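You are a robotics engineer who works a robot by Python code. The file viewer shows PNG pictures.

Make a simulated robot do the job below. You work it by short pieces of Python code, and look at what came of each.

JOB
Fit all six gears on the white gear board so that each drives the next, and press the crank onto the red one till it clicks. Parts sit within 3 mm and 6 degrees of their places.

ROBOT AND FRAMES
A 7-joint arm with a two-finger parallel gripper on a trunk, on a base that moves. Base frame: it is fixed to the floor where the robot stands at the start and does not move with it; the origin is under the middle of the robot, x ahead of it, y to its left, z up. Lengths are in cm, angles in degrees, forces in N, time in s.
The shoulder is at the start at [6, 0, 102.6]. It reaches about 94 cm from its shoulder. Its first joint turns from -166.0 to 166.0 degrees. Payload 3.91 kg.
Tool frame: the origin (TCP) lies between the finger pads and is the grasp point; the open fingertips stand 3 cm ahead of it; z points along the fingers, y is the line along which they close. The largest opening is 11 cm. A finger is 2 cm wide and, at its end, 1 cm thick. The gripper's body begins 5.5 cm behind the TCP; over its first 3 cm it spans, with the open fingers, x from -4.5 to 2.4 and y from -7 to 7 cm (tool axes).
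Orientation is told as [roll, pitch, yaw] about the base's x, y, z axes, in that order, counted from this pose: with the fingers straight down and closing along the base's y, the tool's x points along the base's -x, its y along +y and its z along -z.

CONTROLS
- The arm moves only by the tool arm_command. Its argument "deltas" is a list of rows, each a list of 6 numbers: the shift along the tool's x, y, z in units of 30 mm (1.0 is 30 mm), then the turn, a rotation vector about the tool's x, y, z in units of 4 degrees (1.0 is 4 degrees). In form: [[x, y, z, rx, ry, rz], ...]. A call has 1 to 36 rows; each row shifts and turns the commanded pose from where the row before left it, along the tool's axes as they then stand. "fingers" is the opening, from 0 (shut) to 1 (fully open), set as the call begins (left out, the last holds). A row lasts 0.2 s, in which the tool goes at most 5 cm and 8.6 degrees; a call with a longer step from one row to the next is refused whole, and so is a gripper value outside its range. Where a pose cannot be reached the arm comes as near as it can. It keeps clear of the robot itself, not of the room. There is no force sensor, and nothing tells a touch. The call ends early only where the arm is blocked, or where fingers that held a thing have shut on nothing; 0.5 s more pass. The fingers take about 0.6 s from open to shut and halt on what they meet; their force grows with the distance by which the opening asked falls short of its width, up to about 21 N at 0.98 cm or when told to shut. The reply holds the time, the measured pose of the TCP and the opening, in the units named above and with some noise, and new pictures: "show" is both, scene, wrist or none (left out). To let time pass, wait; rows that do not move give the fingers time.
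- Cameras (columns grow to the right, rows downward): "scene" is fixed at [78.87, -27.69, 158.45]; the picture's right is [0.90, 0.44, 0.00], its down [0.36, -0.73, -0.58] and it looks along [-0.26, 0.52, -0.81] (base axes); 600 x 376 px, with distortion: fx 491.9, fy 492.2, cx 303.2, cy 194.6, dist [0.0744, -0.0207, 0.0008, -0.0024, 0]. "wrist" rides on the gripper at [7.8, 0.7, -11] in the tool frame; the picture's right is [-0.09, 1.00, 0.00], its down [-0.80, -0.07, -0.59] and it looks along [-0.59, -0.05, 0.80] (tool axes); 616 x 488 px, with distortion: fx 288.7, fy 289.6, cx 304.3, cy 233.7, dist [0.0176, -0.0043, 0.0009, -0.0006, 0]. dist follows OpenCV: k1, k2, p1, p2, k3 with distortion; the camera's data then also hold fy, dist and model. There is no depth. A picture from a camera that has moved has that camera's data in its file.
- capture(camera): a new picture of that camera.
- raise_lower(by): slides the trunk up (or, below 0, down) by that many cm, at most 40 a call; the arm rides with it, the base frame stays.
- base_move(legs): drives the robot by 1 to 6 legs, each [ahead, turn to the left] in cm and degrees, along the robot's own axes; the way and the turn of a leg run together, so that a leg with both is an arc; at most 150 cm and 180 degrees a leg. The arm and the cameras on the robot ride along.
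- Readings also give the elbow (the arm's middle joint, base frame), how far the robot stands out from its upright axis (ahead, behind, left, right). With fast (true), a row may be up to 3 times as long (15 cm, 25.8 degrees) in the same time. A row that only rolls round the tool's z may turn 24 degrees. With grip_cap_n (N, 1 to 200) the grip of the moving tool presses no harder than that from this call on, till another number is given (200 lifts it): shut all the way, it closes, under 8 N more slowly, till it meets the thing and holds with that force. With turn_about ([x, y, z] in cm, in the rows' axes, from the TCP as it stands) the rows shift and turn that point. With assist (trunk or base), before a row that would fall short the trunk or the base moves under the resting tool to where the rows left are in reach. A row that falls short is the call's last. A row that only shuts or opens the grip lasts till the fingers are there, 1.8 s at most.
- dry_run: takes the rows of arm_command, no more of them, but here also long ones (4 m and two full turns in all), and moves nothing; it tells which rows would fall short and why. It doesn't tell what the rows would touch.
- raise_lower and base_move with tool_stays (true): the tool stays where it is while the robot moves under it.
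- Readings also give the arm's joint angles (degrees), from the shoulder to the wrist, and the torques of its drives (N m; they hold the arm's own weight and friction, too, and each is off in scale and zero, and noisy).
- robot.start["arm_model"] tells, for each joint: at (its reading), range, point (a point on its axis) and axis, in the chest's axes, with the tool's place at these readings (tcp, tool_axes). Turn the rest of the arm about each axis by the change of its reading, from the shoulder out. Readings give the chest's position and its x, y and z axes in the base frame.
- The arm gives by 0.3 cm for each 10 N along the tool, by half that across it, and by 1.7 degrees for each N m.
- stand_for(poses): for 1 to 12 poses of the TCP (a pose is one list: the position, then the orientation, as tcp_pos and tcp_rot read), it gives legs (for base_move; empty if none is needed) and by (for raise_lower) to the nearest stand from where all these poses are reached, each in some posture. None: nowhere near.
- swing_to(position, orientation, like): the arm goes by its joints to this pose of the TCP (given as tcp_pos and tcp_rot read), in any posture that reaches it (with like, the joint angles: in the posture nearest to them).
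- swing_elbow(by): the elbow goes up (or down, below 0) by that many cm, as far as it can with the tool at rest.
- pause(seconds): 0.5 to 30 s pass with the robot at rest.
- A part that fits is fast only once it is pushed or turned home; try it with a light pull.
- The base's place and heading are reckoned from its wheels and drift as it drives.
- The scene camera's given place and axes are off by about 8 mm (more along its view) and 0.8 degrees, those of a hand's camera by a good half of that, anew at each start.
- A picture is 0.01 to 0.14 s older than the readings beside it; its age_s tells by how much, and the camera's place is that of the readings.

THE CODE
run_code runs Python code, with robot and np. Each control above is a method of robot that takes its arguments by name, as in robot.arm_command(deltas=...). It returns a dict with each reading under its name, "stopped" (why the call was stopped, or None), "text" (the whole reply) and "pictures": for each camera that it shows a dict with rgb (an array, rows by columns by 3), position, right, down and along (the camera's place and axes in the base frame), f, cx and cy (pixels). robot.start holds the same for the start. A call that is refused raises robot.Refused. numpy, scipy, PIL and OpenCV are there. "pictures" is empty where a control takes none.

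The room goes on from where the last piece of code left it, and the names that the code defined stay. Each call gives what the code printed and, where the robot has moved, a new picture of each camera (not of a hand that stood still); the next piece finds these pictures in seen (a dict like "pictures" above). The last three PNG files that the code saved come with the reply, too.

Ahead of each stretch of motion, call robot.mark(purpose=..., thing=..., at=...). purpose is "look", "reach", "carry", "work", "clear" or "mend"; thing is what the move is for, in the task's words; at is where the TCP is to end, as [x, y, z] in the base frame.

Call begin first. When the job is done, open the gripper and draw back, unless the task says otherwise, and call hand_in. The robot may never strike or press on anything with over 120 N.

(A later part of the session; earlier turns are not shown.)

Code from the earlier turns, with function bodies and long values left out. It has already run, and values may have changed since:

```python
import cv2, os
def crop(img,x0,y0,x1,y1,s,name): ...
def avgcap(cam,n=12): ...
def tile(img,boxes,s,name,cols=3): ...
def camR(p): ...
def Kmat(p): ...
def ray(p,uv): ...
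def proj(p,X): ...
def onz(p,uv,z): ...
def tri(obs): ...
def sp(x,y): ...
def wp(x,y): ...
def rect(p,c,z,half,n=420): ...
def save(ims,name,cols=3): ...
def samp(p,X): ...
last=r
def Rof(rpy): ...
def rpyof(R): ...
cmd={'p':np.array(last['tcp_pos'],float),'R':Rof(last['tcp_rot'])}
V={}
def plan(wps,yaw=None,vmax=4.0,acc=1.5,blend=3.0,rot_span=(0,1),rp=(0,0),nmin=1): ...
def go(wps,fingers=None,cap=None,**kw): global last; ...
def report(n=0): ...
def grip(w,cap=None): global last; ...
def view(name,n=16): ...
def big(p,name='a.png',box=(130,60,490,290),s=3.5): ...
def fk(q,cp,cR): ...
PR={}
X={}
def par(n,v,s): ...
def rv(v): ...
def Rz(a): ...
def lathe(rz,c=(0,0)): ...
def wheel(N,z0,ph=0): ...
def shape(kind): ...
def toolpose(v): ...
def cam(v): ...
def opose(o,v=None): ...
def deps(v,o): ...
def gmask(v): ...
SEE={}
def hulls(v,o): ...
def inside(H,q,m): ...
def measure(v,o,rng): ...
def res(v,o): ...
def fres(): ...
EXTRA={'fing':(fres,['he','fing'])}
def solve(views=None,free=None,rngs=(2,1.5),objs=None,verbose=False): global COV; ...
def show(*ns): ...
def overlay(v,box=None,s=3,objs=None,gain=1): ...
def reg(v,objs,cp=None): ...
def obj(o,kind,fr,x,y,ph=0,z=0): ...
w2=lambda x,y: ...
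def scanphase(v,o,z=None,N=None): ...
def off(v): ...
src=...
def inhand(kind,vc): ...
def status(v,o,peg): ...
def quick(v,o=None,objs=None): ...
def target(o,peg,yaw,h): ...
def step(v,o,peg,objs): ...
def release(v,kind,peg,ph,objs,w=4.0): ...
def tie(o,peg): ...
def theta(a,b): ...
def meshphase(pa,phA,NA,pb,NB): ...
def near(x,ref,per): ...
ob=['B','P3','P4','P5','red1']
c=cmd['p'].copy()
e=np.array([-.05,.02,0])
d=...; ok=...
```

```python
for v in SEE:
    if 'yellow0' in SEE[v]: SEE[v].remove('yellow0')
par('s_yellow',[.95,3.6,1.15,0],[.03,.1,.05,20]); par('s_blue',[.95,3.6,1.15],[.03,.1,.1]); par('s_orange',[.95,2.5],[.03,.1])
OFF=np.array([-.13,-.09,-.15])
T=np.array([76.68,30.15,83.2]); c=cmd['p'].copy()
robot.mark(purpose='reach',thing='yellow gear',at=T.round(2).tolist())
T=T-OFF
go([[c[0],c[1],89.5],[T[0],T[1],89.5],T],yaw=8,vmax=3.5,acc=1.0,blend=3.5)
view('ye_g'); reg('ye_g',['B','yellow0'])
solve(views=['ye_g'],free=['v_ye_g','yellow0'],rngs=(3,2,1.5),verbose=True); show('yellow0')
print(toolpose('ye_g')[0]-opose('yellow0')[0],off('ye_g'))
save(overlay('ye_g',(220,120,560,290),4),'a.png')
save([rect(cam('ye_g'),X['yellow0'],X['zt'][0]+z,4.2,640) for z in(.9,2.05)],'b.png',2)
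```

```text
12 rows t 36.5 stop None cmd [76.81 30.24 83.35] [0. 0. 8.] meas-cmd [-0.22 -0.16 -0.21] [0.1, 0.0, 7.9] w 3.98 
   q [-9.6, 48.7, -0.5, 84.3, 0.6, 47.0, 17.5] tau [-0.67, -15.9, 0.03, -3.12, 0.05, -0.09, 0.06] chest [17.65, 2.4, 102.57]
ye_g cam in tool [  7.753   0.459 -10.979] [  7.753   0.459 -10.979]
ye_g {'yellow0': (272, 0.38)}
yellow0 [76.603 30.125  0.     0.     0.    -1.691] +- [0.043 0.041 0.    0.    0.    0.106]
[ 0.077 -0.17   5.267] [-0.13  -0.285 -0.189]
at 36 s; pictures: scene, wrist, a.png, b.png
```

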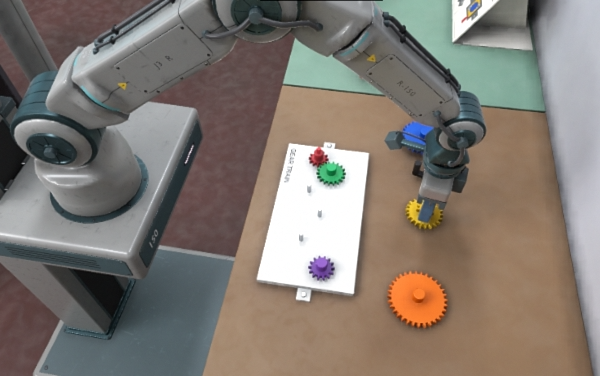

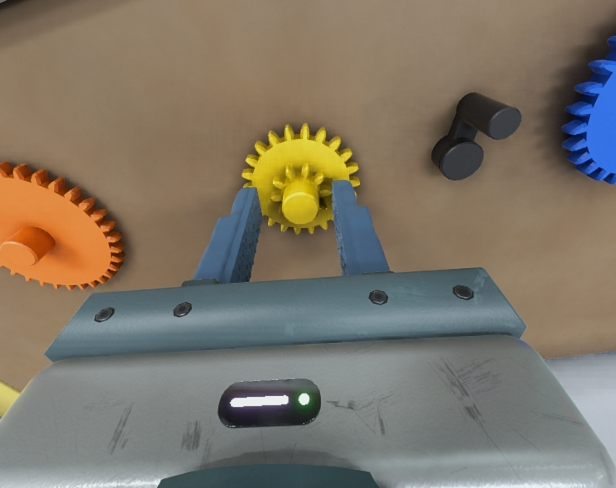

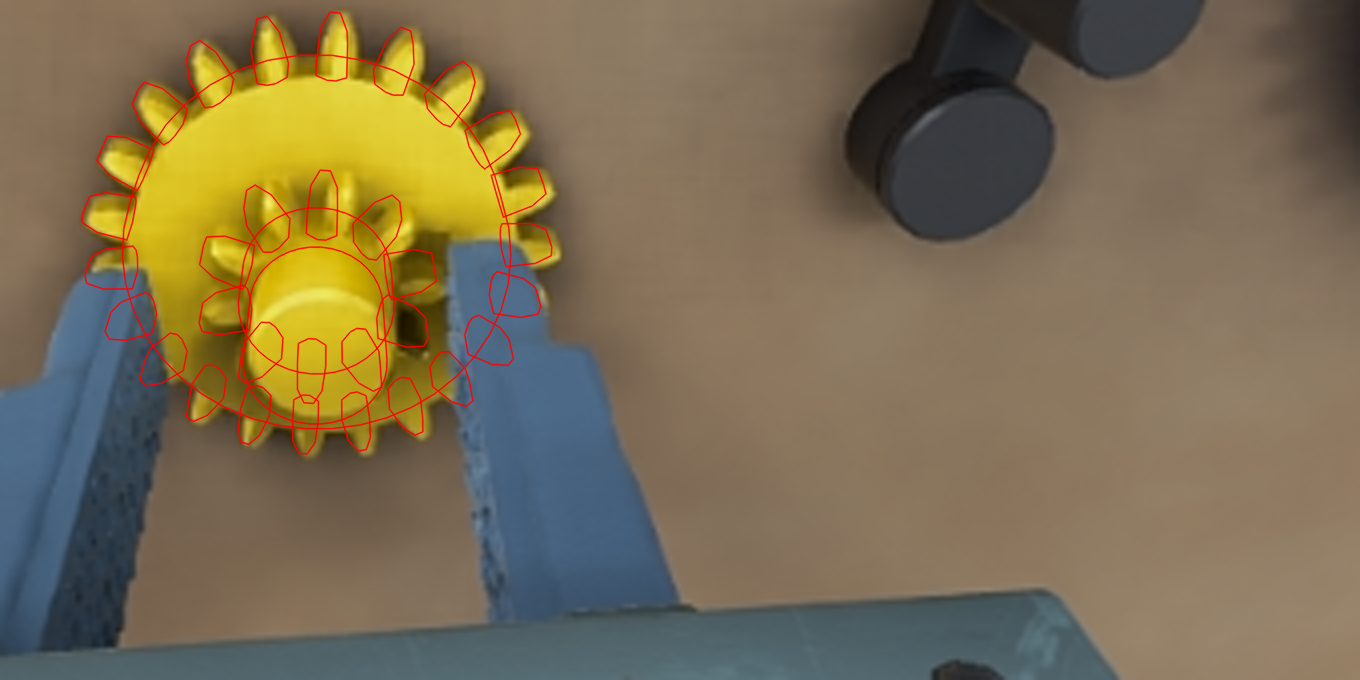

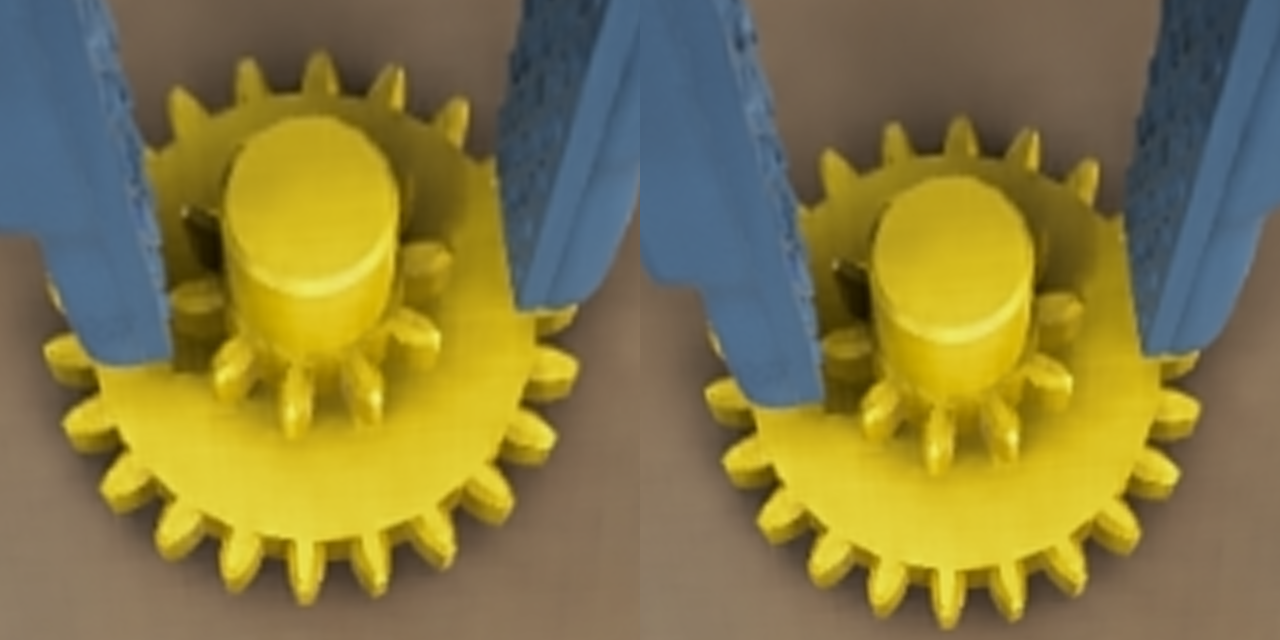

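```python
src=src.replace("    else: sig=img.mean(2)","        if kind=='yellow': sig=img[...,2]-.15*img[...,0]\n        if kind=='orange': sig=img[...,2]-.2*img[...,0]\n    else: sig=img.mean(2)")
exec(src)
grip(0); view('ye_c'); reg('ye_c',['orange0','blue0']); SEE['ye_g']=['yellow0','orange0','blue0']
assert 1.5<last['grip_width']<2.3
solve(views=['ye_g'],free=['v_ye_g','yellow0'],rngs=(3,2,1.5),verbose=True); show('yellow0')
inhand('yellow','ye_c')
solve(views=['ye_g','ye_c'],free=['v_ye_g','v_ye_c','yellow0','yellowH'],rngs=(3,2,1.5,1.5),verbose=True); show('yellow0','yellowH')
def polar(v,o,z,r0,r1,a0=0,a1=360,s=4):
    t,R=opose(o,v); a=np.radians(np.arange(a0,a1,1/s)); r=np.linspace(r1,r0,int((r1-r0)*120))
    Rr,A=np.meshgrid(r,a,indexing='ij'); Q=np.c_[(Rr*np.cos(A)).ravel(),(Rr*np.sin(A)).ravel(),np.full(A.size,z)]@R.T+t
    uv=proj(cam(v),Q).astype(np.float32); return cv2.remap(V[v]['rgb'].astype(np.float32),uv[:,0].reshape(A.shape),uv[:,1].reshape(A.shape),cv2.INTER_CUBIC)
ims=[]
for v,o in(('ye_g','yellow0'),('ye_c','yellowH')):
    im=polar(v,o,2.05,.8,2.0,60,300,6)
    for k in range(10): cv2.line(im,(int((k*36-6.55-60)*6),0),(int((k*36-6.55-60)*6),200),(255,0,0),1)
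    ims.append(im); im=polar(v,o,.9,2.6,3.8,60,300,6)[:143]
    for k in range(22): cv2.line(im,(int((k*360/22-60)*6),0),(int((k*360/22-60)*6),200),(255,0,0),1)
    ims.append(im)
save(np.vstack(ims),'a.png'); X['s_yellow'][3]=-6.55; PR['s_yellow'][0][3]=-6.55; PR['s_yellow'][1][3]=1e-4
save(overlay('ye_c',(220,110,380,250),7),'b.png')
```

```text
1 rows t 37.0 stop None cmd [76.81 30.24 83.35] [0. 0. 8.] meas-cmd [-0.22 -0.15 -0.23] [0.0, 0.0, 7.9] w 1.91 
   q [-9.6, 48.8, -0.5, 84.2, 0.6, 47.0, 17.5] tau [-0.85, -16.07, 0.0, -3.3, 0.11, 0.0, 0.04] chest [17.65, 2.4, 102.56]
ye_c cam in tool [  7.752   0.45  -10.98 ] [  7.752   0.45  -10.98 ]
ye_g {'yellow0': (281, 0.44), 'orange0': (211, 0.33)}
yellow0 [76.648 30.072  0.     0.     0.    -1.689] +- [0.018 0.021 0.    0.    0.    0.086]
ye_g {'yellow0': (280, 0.46), 'orange0': (229, 0.34)}
ye_c {'orange0': (229, 0.29), 'yellowH': (244, 0.21)}
yellow0 [76.648 30.065  0.     0.     0.    -1.694] +- [0.017 0.021 0.    0.    0.    0.085]
yellowH [ 0.018 -0.002 -5.31  -0.001 -0.144 -9.671] +- [0.012 0.005 0.023 0.219 0.214 0.088]
at 37 s; pictures: scene, wrist, a.png, b.png
```

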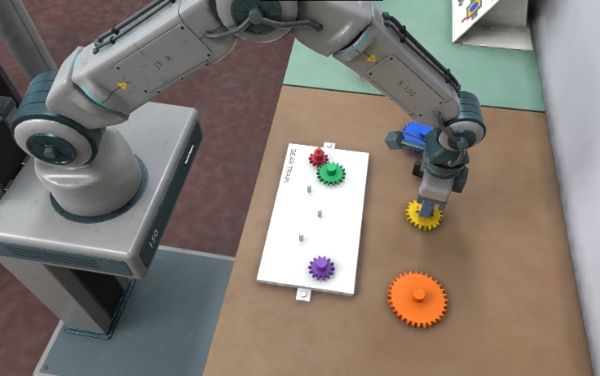

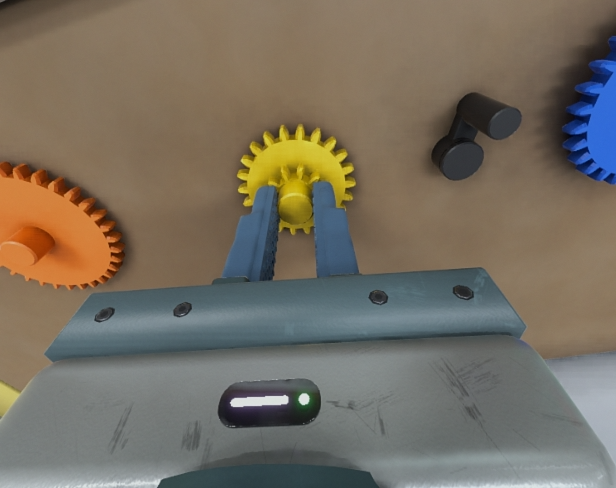

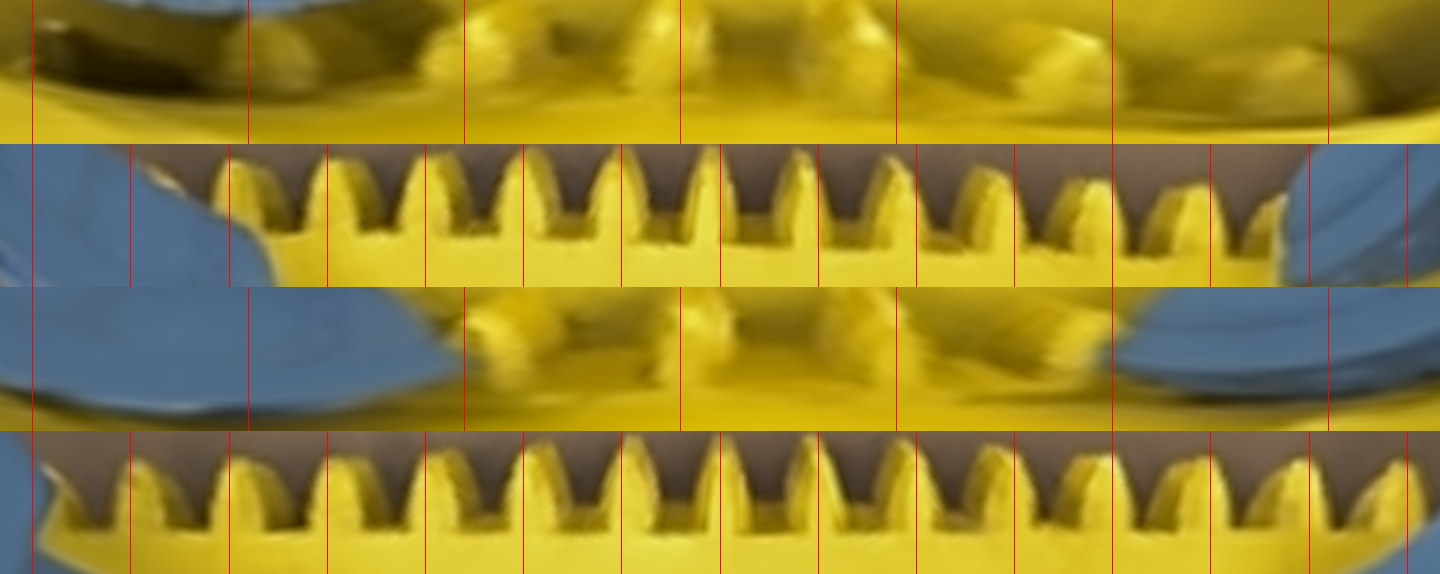

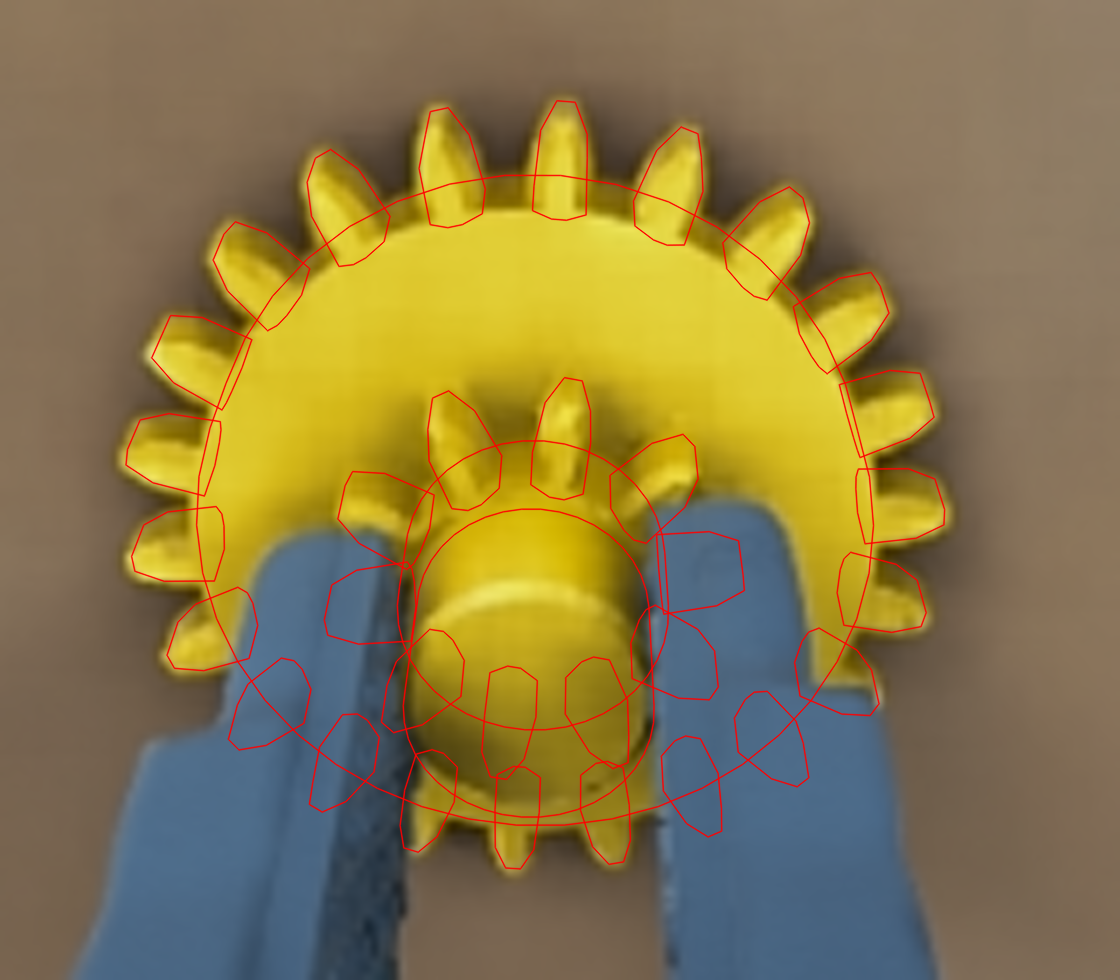

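```python
phY0=meshphase('P2',X['green1'][5],18,'P3',22); phO=meshphase('P6',X['purple1'][5],14,'P5',32); phBp=meshphase('P5',phO,32,'P4',10)
opts=[]
for k in(-1,0,1,2):
    yw=near(phY0-X['yellowH'][5],8,360/22)+k*360/22; phY=yw+X['yellowH'][5]
    phB=meshphase('P3',phY-6.55,10,'P4',30); opts.append((yw,near(phB-phBp,0,12))); print('yaw',yw,'blue mismatch deg',opts[-1][1])
yaw=min(opts,key=lambda o:abs(o[1])+.04*abs(o[0]-8))[0]; print(yaw)
robot.mark(purpose='carry',thing='yellow gear',at=target('yellowH','P3',yaw,0).round(2).tolist())
T=target('yellowH','P3',yaw,2.8)-OFF; c=cmd['p'].copy()
go([[c[0],c[1],91],[T[0],T[1],91],T],yaw=yaw,blend=3.5,vmax=3.5,acc=.7,rot_span=(.15,.85))
ob=['B','P4','P5','red1','green1','purple1']
view('ye_a'); reg('ye_a',ob+['yellowH'])
quick('ye_a','yellowH'); status('ye_a','yellowH','P3')
SEE['ye_g'].remove('yellow0'); 
solve(rngs=(1.5,1.5)); d=status('ye_a','yellowH','P3'); show('yellowH','green1','zb','zt','he','v_ye_a','tooth'); print('want',meshphase('P2',X['green1'][5],18,'P3',22)%(360/22))
save(overlay('ye_a',(0,0,616,290),2.5),'a.png')
```

```text
yaw -7.172912034613388 blue mismatch deg -1.9271021232590329
yaw 9.190724329022975 blue mismatch deg 4.618352422195585
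yaw 25.554360692659337 blue mismatch deg -0.8361930323499109
yaw 41.917997056295704 blue mismatch deg 5.709261513104593
25.554360692659337
15 rows t 40.3 stop None cmd [55.013 24.402 87.33 ] [ 0.     0.    25.554] meas-cmd [-0.233 -0.082 -0.   ] [0.0, 0.1, 25.5] w 1.91 
   q [-12.8, 21.3, 3.9, 130.0, -3.2, 28.8, 10.4] tau [-0.87, -9.82, 0.15, -2.06, -0.02, -0.06, 0.05] chest [17.66, 2.4, 102.56]
ye_a cam in tool [  7.807   0.768 -10.876] [  7.807   0.768 -10.876]
ye_a {'B': (131, 0.19), 'P4': (45, 0.15), 'P5': (60, 0.14), 'red1': (170, 0.11), 'green1': (84, 0.18), 'purple1': (193, 0.14)}
held residual 0.3000000000000258
ye_a tool [54.849 24.338 87.261] [-0.073  0.127 25.414] off [-0.165 -0.063 -0.069] | part-peg [-0.042  0.015  2.881] tilt [-0.046  0.059] phase 15.74322439056889
ye_a tool [54.848 24.341 87.262] [-0.063  0.116 25.427] off [-0.165 -0.061 -0.068] | part-peg [-0.033  0.028  2.885] tilt [0.106 0.124] phase 15.87395721279488
yellowH [ 0.023 -0.    -5.302 -0.004  0.034 -9.553] +- [0.036 0.009 0.095 0.18  0.172 0.074]
green1 [ 56.993  29.988   0.05    0.      0.    -34.563] +- [0.036 0.015 0.02  0.    0.    0.08 ]
zb [79.075] +- [0.095]
zt [77.902] +- [0.095]
he [ 0.176  0.471 -0.367 -0.203  0.049  0.059] +- [0.034 0.013 0.092 0.029 0.038 0.039]
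v_ye_a [ 0.01  -0.011 -0.008 -0.024  0.022  0.014] +- [0.014 0.017 0.015 0.047 0.056 0.032]
tooth [0.388 0.238 0.208 0.184 0.068 0.903 0.147 0.332 0.12 ] +- [0.004 0.003 0.004 0.002 0.002 0.012 0.006 0.043 0.009]
want 15.914175690861615
at 40 s; pictures: scene, wrist, a.png
```

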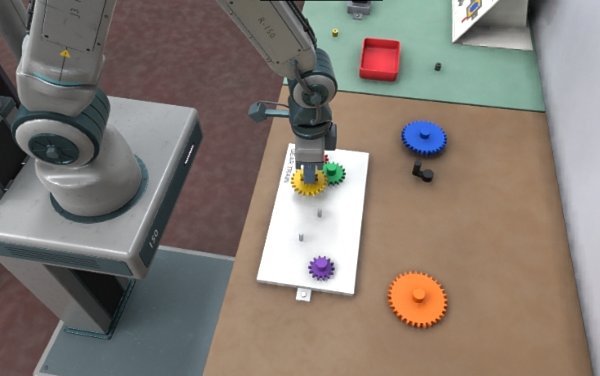

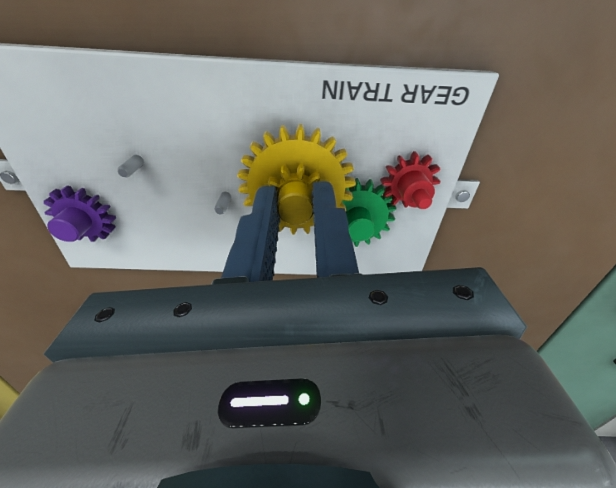

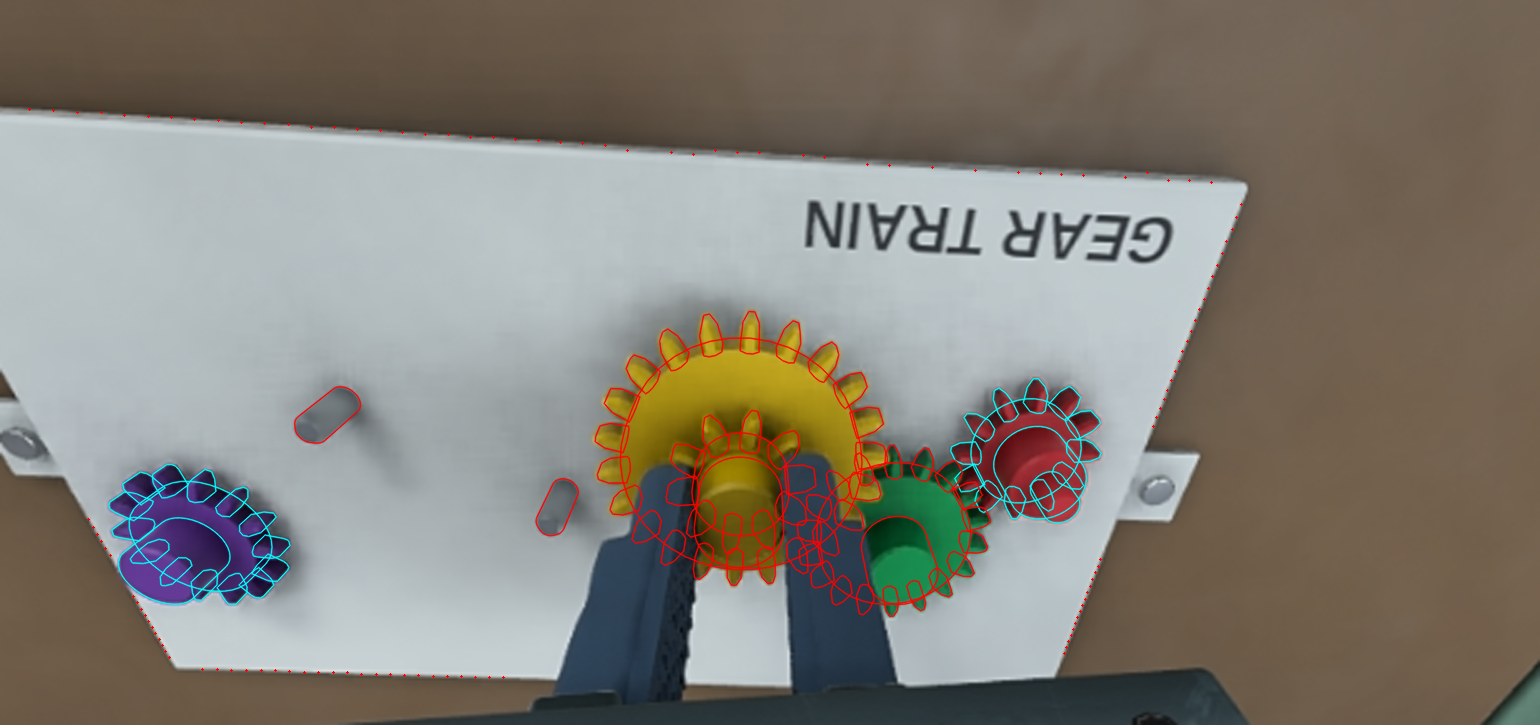

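```python
c=cmd['p'].copy(); e=np.array([.03,-.01,0])
go([c+e+[0,0,-.4],c+e+[0,0,-1.45]],vmax=.45,acc=.4,blend=.2)
d,ok=step('ye_d','yellowH','P3',ob)
if ok:
    go([cmd['p']+[0,0,.05-d[2]]],vmax=.5,acc=.5)
    d,ok=step('ye_e','yellowH','P3',ob); big(V['ye_e'],'a.png',(220,100,460,280),5)
```

```text
5 rows t 41.7 stop None cmd [55.043 24.392 85.88 ] [ 0.     0.    25.554] meas-cmd [-0.173  0.018  0.05 ] [-0.1, 0.0, 25.5] w 1.91 
   q [-13.1, 23.3, 3.6, 130.3, -3.5, 26.5, 10.7] tau [-0.01, -9.5, 1.02, -1.79, 0.27, -0.05, -0.06] chest [17.66, 2.4, 102.56]
ye_d cam in tool [  7.917   0.711 -10.851] [  7.917   0.711 -10.851]
ye_d {'B': (97, 0.25), 'P4': (49, 0.11), 'P5': (65, 0.1), 'red1': (179, 0.13), 'green1': (88, 0.14), 'purple1': (206, 0.12)}
held residual 0.4000000000000046
ye_d tool [54.88  24.367 85.844] [-0.134  0.068 25.414] off [-0.164 -0.025 -0.036] | part-peg [0.005 0.05  1.467] tilt [0.033 0.168] phase 15.861563924879945
4 rows t 42.8 stop None cmd [55.043 24.392 84.463] [ 0.     0.    25.554] meas-cmd [-0.133 -0.122 -0.113] [0.0, 0.1, 25.5] w 1.91 
   q [-13.1, 25.4, 3.4, 130.5, -3.8, 24.3, 10.7] tau [0.42, -9.99, 0.48, -1.73, 0.09, -0.03, -0.05] chest [17.64, 2.4, 102.57]
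ye_e cam in tool [  7.928   0.748 -10.976] [  7.928   0.748 -10.976]
ye_e {'B': (78, 0.32), 'P4': (54, 0.12), 'P5': (71, 0.1), 'red1': (189, 0.11), 'green1': (101, 0.12), 'purple1': (220, 0.13)}
held residual 0.4000000000001825
ye_e tool [54.911 24.302 84.394] [-0.087  0.106 25.418] off [-0.132 -0.089 -0.069] | part-peg [ 0.032 -0.012  0.017] tilt [0.087 0.142] phase 15.865106488385702
at 43 s; pictures: scene, wrist, a.png
```

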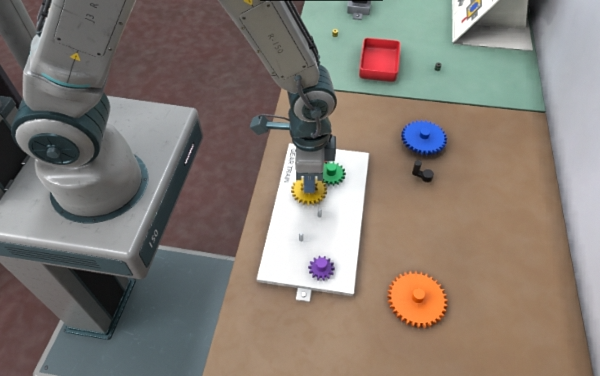

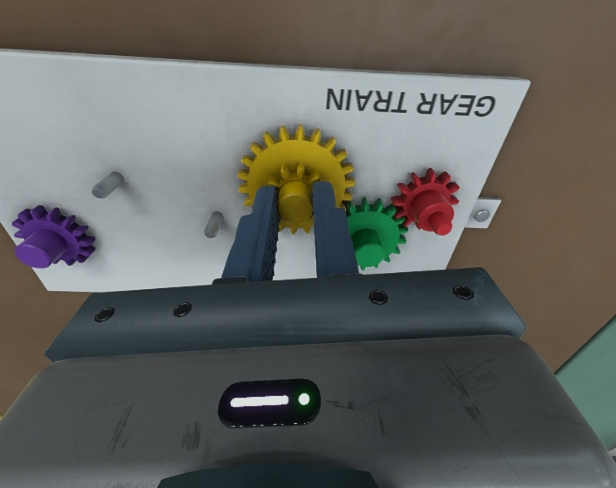

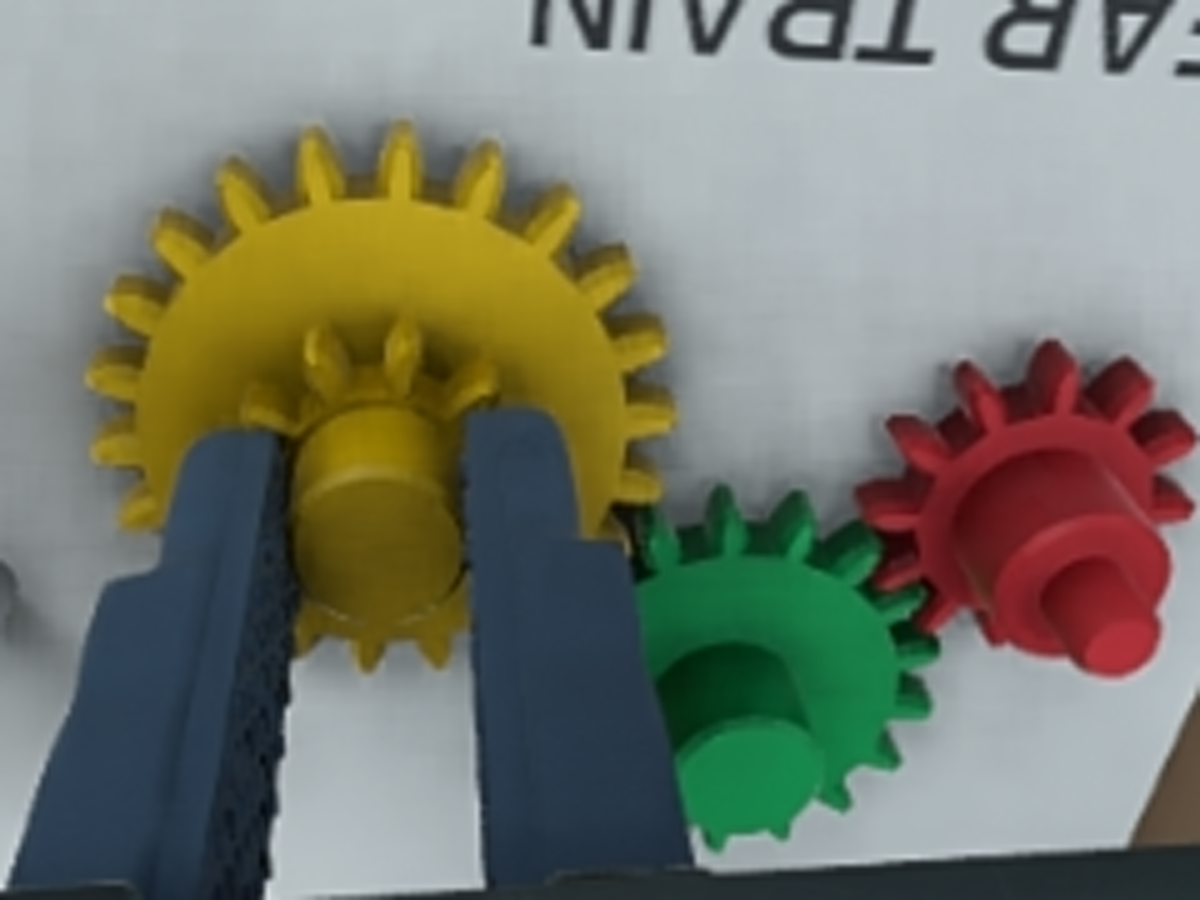

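```python
release('ye_f','yellow','P3',15.87,ob); tie('yellow1','P3')
assert abs(X['yellow1'][2])<.3
print(X['orange0'])
T=np.r_[X['orange0'][:2]+[.05,0],82.03]; c=cmd['p'].copy()
robot.mark(purpose='reach',thing='orange gear',at=T.round(2).tolist())
T=T-[-.13,-.12,-.17]
go([[c[0],c[1],90],[T[0],T[1],88.5],T],yaw=5,vmax=3.5,acc=.9,blend=3.5,rot_span=(.2,.9))
view('or_g'); reg('or_g',['orange0'])
solve(views=['or_g'],free=['v_or_g','orange0'],rngs=(3,2,1.5),verbose=True); show('orange0')
print(toolpose('or_g')[0]-opose('orange0')[0],off('or_g'))
save(overlay('or_g',(180,80,420,280),5),'a.png')
```

```text
1 rows t 43.4 stop None cmd [55.043 24.392 84.463] [ 0.     0.    25.554] meas-cmd [-0.123 -0.112 -0.123] [0.0, 0.1, 25.5] w 4.02 
   q [-13.1, 25.5, 3.4, 130.5, -3.7, 24.3, 10.7] tau [-0.85, -9.96, 0.26, -1.88, 0.05, 0.03, 0.06] chest [17.64, 2.4, 102.57]
ye_f cam in tool [  7.932   0.739 -10.976] [  7.932   0.739 -10.976]
ye_f {'B': (76, 0.35), 'P5': (71, 0.11), 'red1': (188, 0.11), 'green1': (88, 0.15), 'purple1': (221, 0.13), 'yellow1': (305, 0.24)}
yellow1 [54.895 24.293  0.046  0.     0.    15.836] +- [0.015 0.008 0.032 0.    0.    0.064]
vs peg [-0.001 -0.02   0.046]
[81.208 12.837  0.     0.     0.     0.031]
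15 rows t 46.9 stop None cmd [81.388 12.957 82.2  ] [0. 0. 5.] meas-cmd [-0.248 -0.107 -0.01 ] [0.1, 0.2, 4.9] w 4.02 
   q [6.4, 48.9, -2.3, 86.0, 2.6, 45.3, 1.9] tau [0.13, -15.68, -0.12, -3.36, 0.01, 0.03, -0.04] chest [17.64, 2.39, 102.57]
or_g cam in tool [  7.713   0.637 -10.912] [  7.713   0.637 -10.912]
or_g {'orange0': (426, 0.43)}
orange0 [81.274 12.844  0.     0.     0.    -0.169] +- [0.041 0.04  0.    0.    0.    0.092]
[-0.034  0.011  4.258] [-0.148 -0.102 -0.04 ]
at 47 s; pictures: scene, wrist, a.png
```

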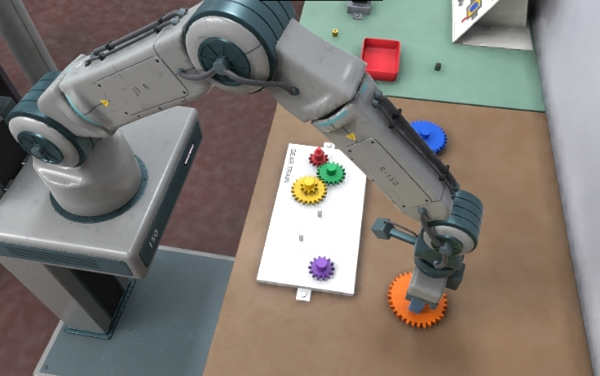

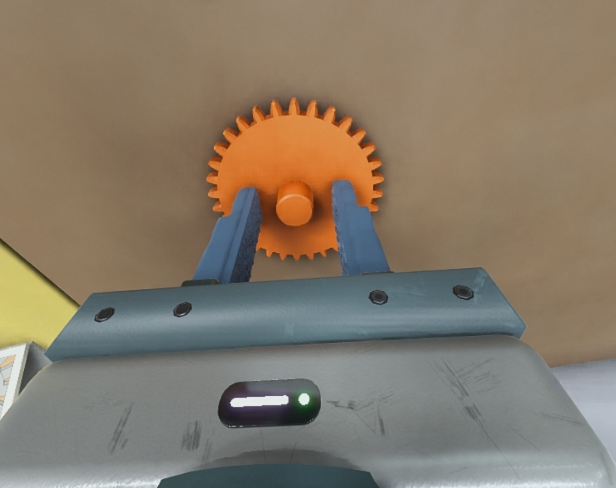

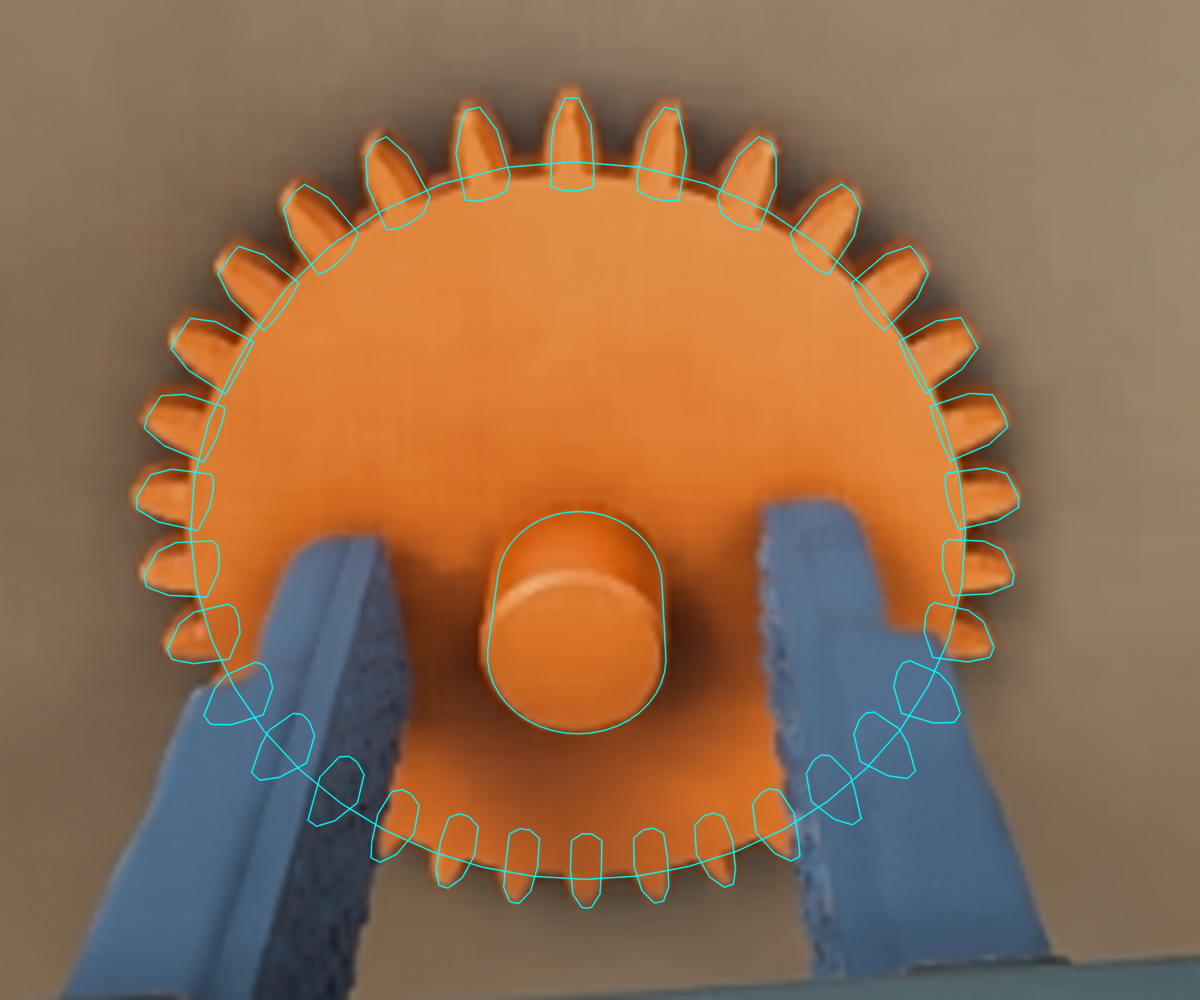

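```python
grip(0); view('or_c'); reg('or_c',[]); SEE.pop('or_g')
assert 1.5<last['grip_width']<2.3
inhand('orange','or_c')
solve(views=['or_c'],free=['orangeH'],rngs=(3,2,1.5),verbose=True); show('orangeH')
phO=meshphase('P6',X['purple1'][5],14,'P5',32); yaw=near(phO-X['orangeH'][5],12,11.25); print(yaw)
OFF=np.array([-.14,-.09,-.1])
robot.mark(purpose='carry',thing='orange gear',at=target('orangeH','P5',yaw,0).round(2).tolist())
T=target('orangeH','P5',yaw,2.8)-OFF+[.04,0,0]; c=cmd['p'].copy()
go([[c[0],c[1],90],[T[0],T[1],90],T],yaw=yaw,blend=3.5,vmax=3.5,acc=.7,rot_span=(.15,.85))
ob=['B','P4','red1','green1','purple1','yellow1']
view('or_a'); reg('or_a',ob+['orangeH'])
quick('or_a','orangeH'); status('or_a','orangeH','P5')
# table-side outlines of the warm-coloured gears are unreliable: keep only the height tie
def zonly(kind,vc):
    o=kind+'H'
    def f():
        t,R=opose(o,vc); return np.array([(t[2]-X['zt'][0])/.04,np.degrees(R[0,2])/.3,np.degrees(R[1,2])/.3])
    EXTRA[o]=(f,[o,'zt','v_'+vc]); SEE.pop(vc)
zonly('orange','or_c'); zonly('yellow','ye_c')
solve(rngs=(2,1.5,1.5)); d=status('or_a','orangeH','P5'); show('orangeH','purple1','yellow1','zb','zt','he','v_or_a'); print('want',meshphase('P6',X['purple1'][5],14,'P5',32)%11.25)
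save(overlay('or_a',(0,0,616,290),2.5),'a.png')
```

```text
1 rows t 47.4 stop None cmd [81.388 12.957 82.2  ] [0. 0. 5.] meas-cmd [-0.228 -0.107 -0.04 ] [0.0, 0.2, 4.9] w 1.92 
   q [6.4, 48.9, -2.3, 85.9, 2.6, 45.4, 1.9] tau [-0.05, -15.93, -0.1, -3.16, 0.13, -0.05, -0.03] chest [17.65, 2.39, 102.57]
or_c cam in tool [  7.713   0.628 -10.923] [  7.713   0.628 -10.923]
or_c {'orangeH': (440, 0.39)}
orangeH [ 0.033  0.015 -4.248  0.067 -0.335 -4.982] +- [0.007 0.004 0.013 0.134 0.153 0.053]
10.294809802208817
15 rows t 50.9 stop None cmd [58.679 13.846 86.223] [ 0.     0.    10.295] meas-cmd [-0.299 -0.176 -0.373] [-0.3, 0.2, 10.4] w 1.92 
   q [0.2, 22.0, -1.1, 131.9, 0.4, 26.3, 4.6] tau [-0.08, -9.85, 0.26, -1.85, 0.22, 0.04, -0.04] chest [17.64, 2.4, 102.57]
or_a cam in tool [  7.742   0.736 -11.097] [  7.742   0.736 -11.097]
or_a {'B': (85, 0.11), 'P4': (41, 0.44), 'red1': (62, 0.14), 'green1': (212, 0.19), 'purple1': (25, 0.08), 'yellow1': (432, 0.26)}
held residual 0.6000000000000121
or_a tool [58.524 13.729 86.078] [-0.32   0.345 10.277] off [-0.155 -0.117 -0.145] | part-peg [ 0.004 -0.055  2.755] tilt [-0.036  0.251] phase 5.296997654707352
or_a tool [58.515 13.705 86.057] [-0.291  0.307 10.265] off [-0.165 -0.141 -0.166] | part-peg [-0.046 -0.106  2.678] tilt [0.208 0.409] phase 5.096608366196038
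orangeH [-0.014 -0.006 -4.32  -0.074 -0.029 -5.169] +- [0.033 0.008 0.092 0.112 0.118 0.054]
purple1 [ 64.394  10.073   0.067   0.      0.    -28.419] +- [0.035 0.016 0.01  0.    0.    0.057]
yellow1 [54.899 24.281  0.03   0.     0.    15.787] +- [0.033 0.015 0.017 0.    0.    0.054]
zb [79.058] +- [0.093]
zt [77.878] +- [0.093]
he [ 0.169  0.47  -0.361 -0.217  0.05   0.069] +- [0.033 0.012 0.089 0.028 0.035 0.038]
v_or_a [ 0.033  0.015  0.074 -0.025  0.061 -0.064] +- [0.015 0.014 0.015 0.043 0.057 0.032]
want 5.282698131307711
at 51 s; pictures: scene, wrist, a.png
```

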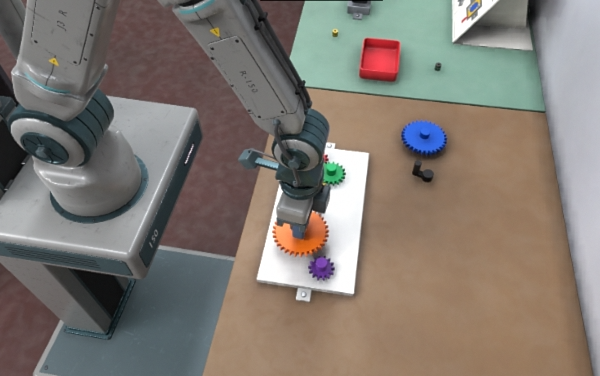

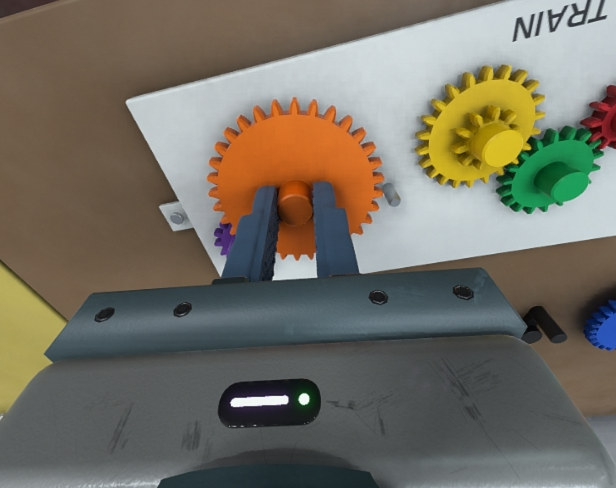

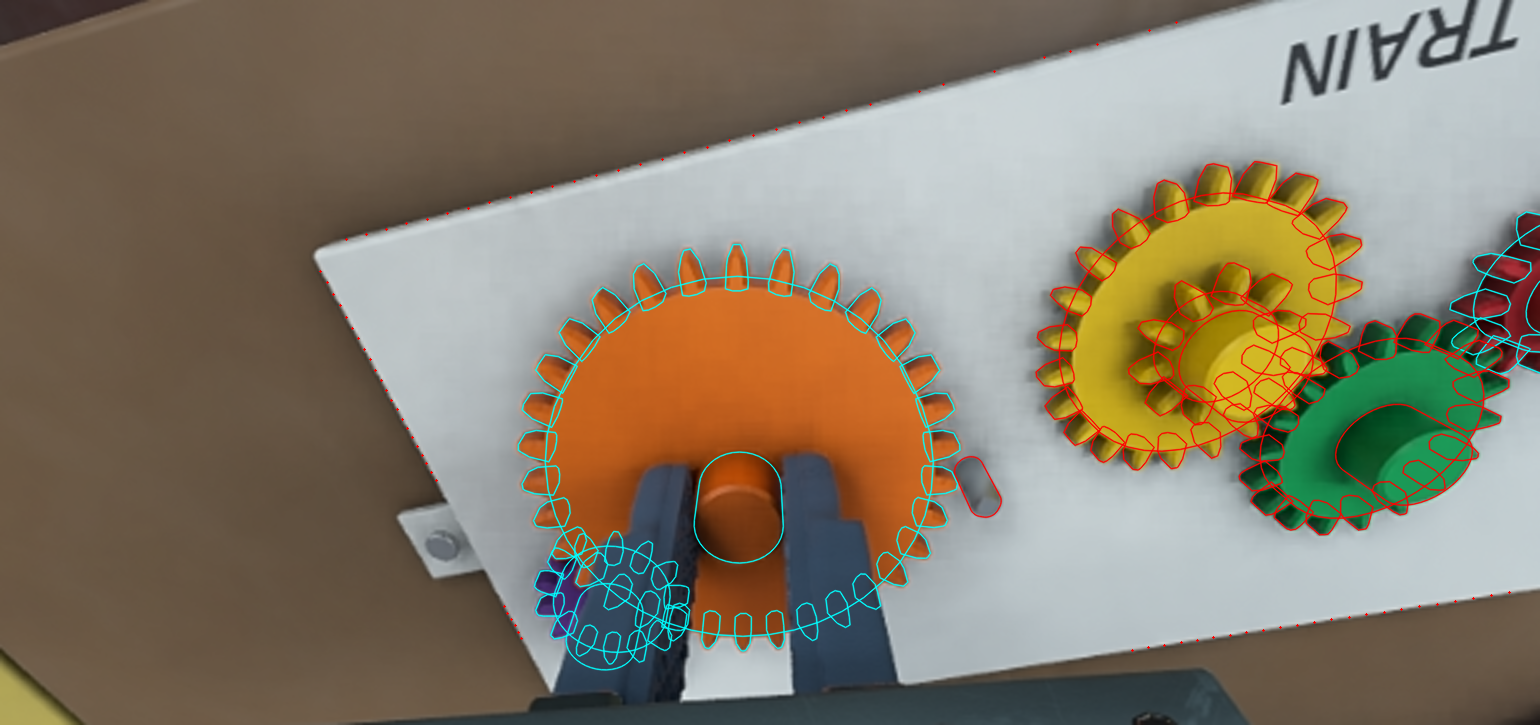

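```python
c=cmd['p'].copy(); e=np.array([.04,.06,0])
go([c+e+[0,0,-.3],c+e+[0,0,-1.25]],vmax=.4,acc=.4,blend=.15)
d,ok=step('or_d','orangeH','P5',ob)
if ok:
    go([cmd['p']+[0,0,.05-d[2]]],vmax=.5,acc=.5)
    d,ok=step('or_e','orangeH','P5',ob); big(V['or_e'],'a.png',(160,80,440,290),4)
```

```text
5 rows t 52.3 stop None cmd [58.719 13.906 84.973] [ 0.     0.    10.295] meas-cmd [-0.249 -0.046 -0.253] [0.0, 0.0, 10.4] w 1.92 
   q [0.5, 24.0, -0.8, 132.2, 0.8, 23.9, 4.4] tau [0.5, -9.78, -0.11, -2.44, 0.06, -0.44, 0.0] chest [17.63, 2.4, 102.57]
or_d cam in tool [  7.785   0.514 -11.   ] [  7.785   0.514 -11.   ]
or_d {'B': (78, 0.06), 'P4': (49, 0.19), 'red1': (31, 0.11), 'green1': (190, 0.11), 'purple1': (39, 0.13), 'yellow1': (446, 0.23)}
held residual 0.4000000000000757
or_d tool [58.564 13.777 84.763] [-0.029  0.058 10.245] off [-0.155 -0.13  -0.21 ] | part-peg [ 0.018 -0.012  1.385] tilt [0.009 0.106] phase 5.0765099157588
4 rows t 53.4 stop None cmd [58.719 13.906 83.638] [ 0.     0.    10.295] meas-cmd [-0.129 -0.076 -0.228] [0.0, 0.0, 10.4] w 1.92 
   q [0.4, 26.0, -0.8, 132.3, 0.8, 21.7, 4.4] tau [0.11, -10.23, 0.42, -1.79, 0.18, 0.05, -0.03] chest [17.65, 2.4, 102.57]
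or_e cam in tool [  7.904   0.586 -11.02 ] [  7.904   0.586 -11.02 ]
or_e {'B': (75, 0.06), 'P4': (65, 0.18), 'green1': (157, 0.12), 'purple1': (35, 0.06), 'yellow1': (471, 0.21)}
held residual 0.5000000000000004
or_e tool [58.578 13.804 83.406] [-0.03   0.007 10.259] off [-0.142 -0.102 -0.232] | part-peg [0.035 0.016 0.028] tilt [-0.041  0.098] phase 5.090383716237125
at 53 s; pictures: scene, wrist, a.png
```

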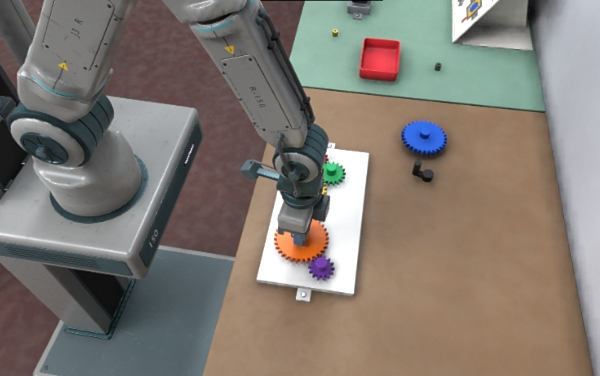

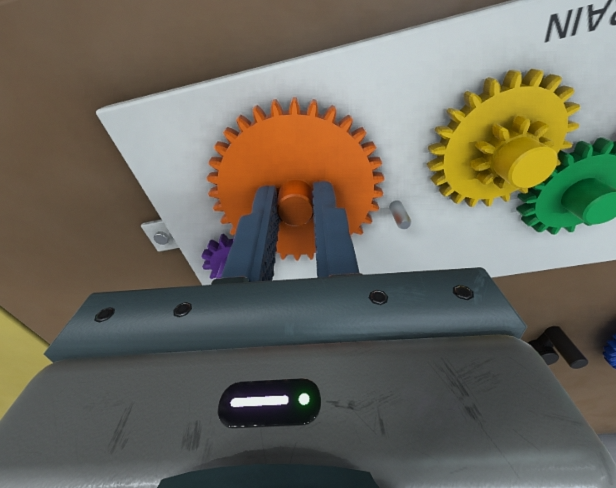

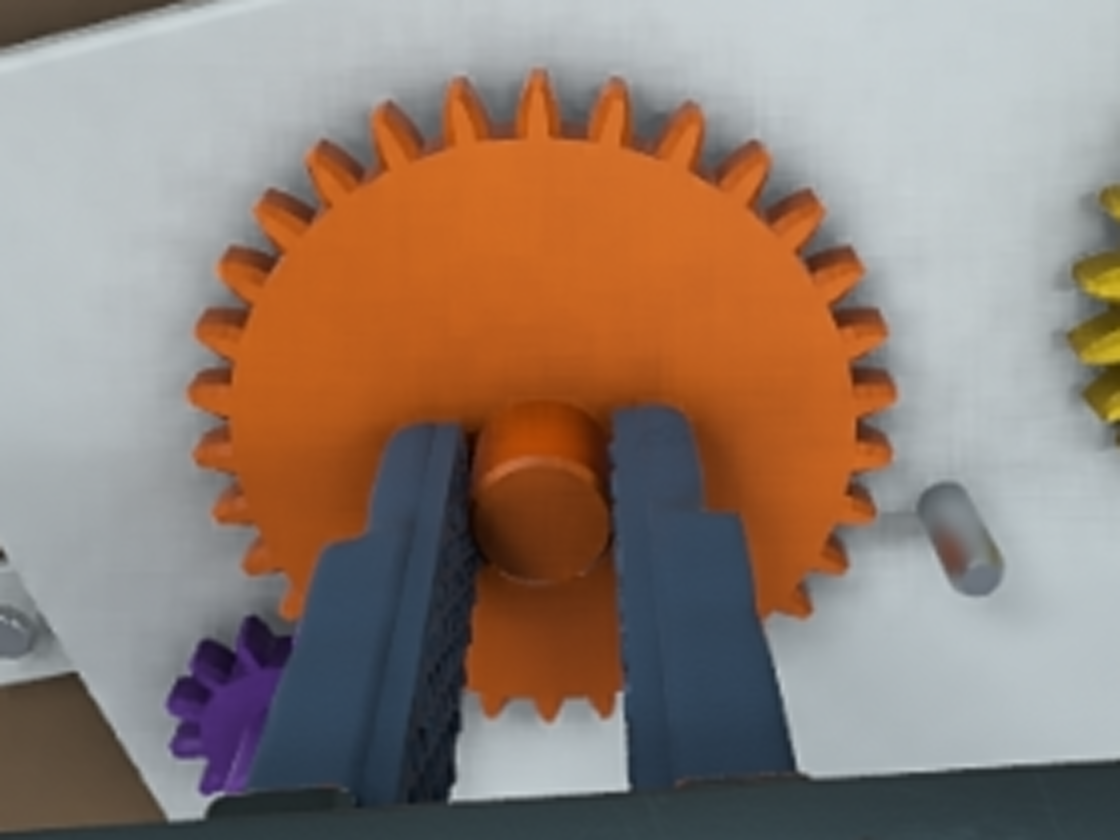

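```python
p=avgcap('wrist',60); V['or_e']['rgb']=p['rgb']
ims=[]
for v,b in(('or_a',(572,292,616,356)),('or_e',(572,316,616,380))):
    im=V[v]['rgb'][b[1]:b[3],b[0]:b[2]]; im=255*(im/160).clip(0,1)**.6
    im=cv2.resize(im,None,fx=14,fy=14,interpolation=cv2.INTER_CUBIC); ims.append(im.copy())
    a=np.radians(np.arange(0,360,12)+X['blue0'][5]); Q=np.c_[np.cos(a),np.sin(a),0*a]*1.74+opose('blue0')[0]+[0,0,.15]
    for q in proj(cam(v),Q): cv2.circle(ims[-1],tuple(((q-b[:2]+.5)*14).astype(int).tolist()),2,(255,0,0),-1)
save(ims,'a.png',2)
```

```text
at 53 s; pictures: a.png
```

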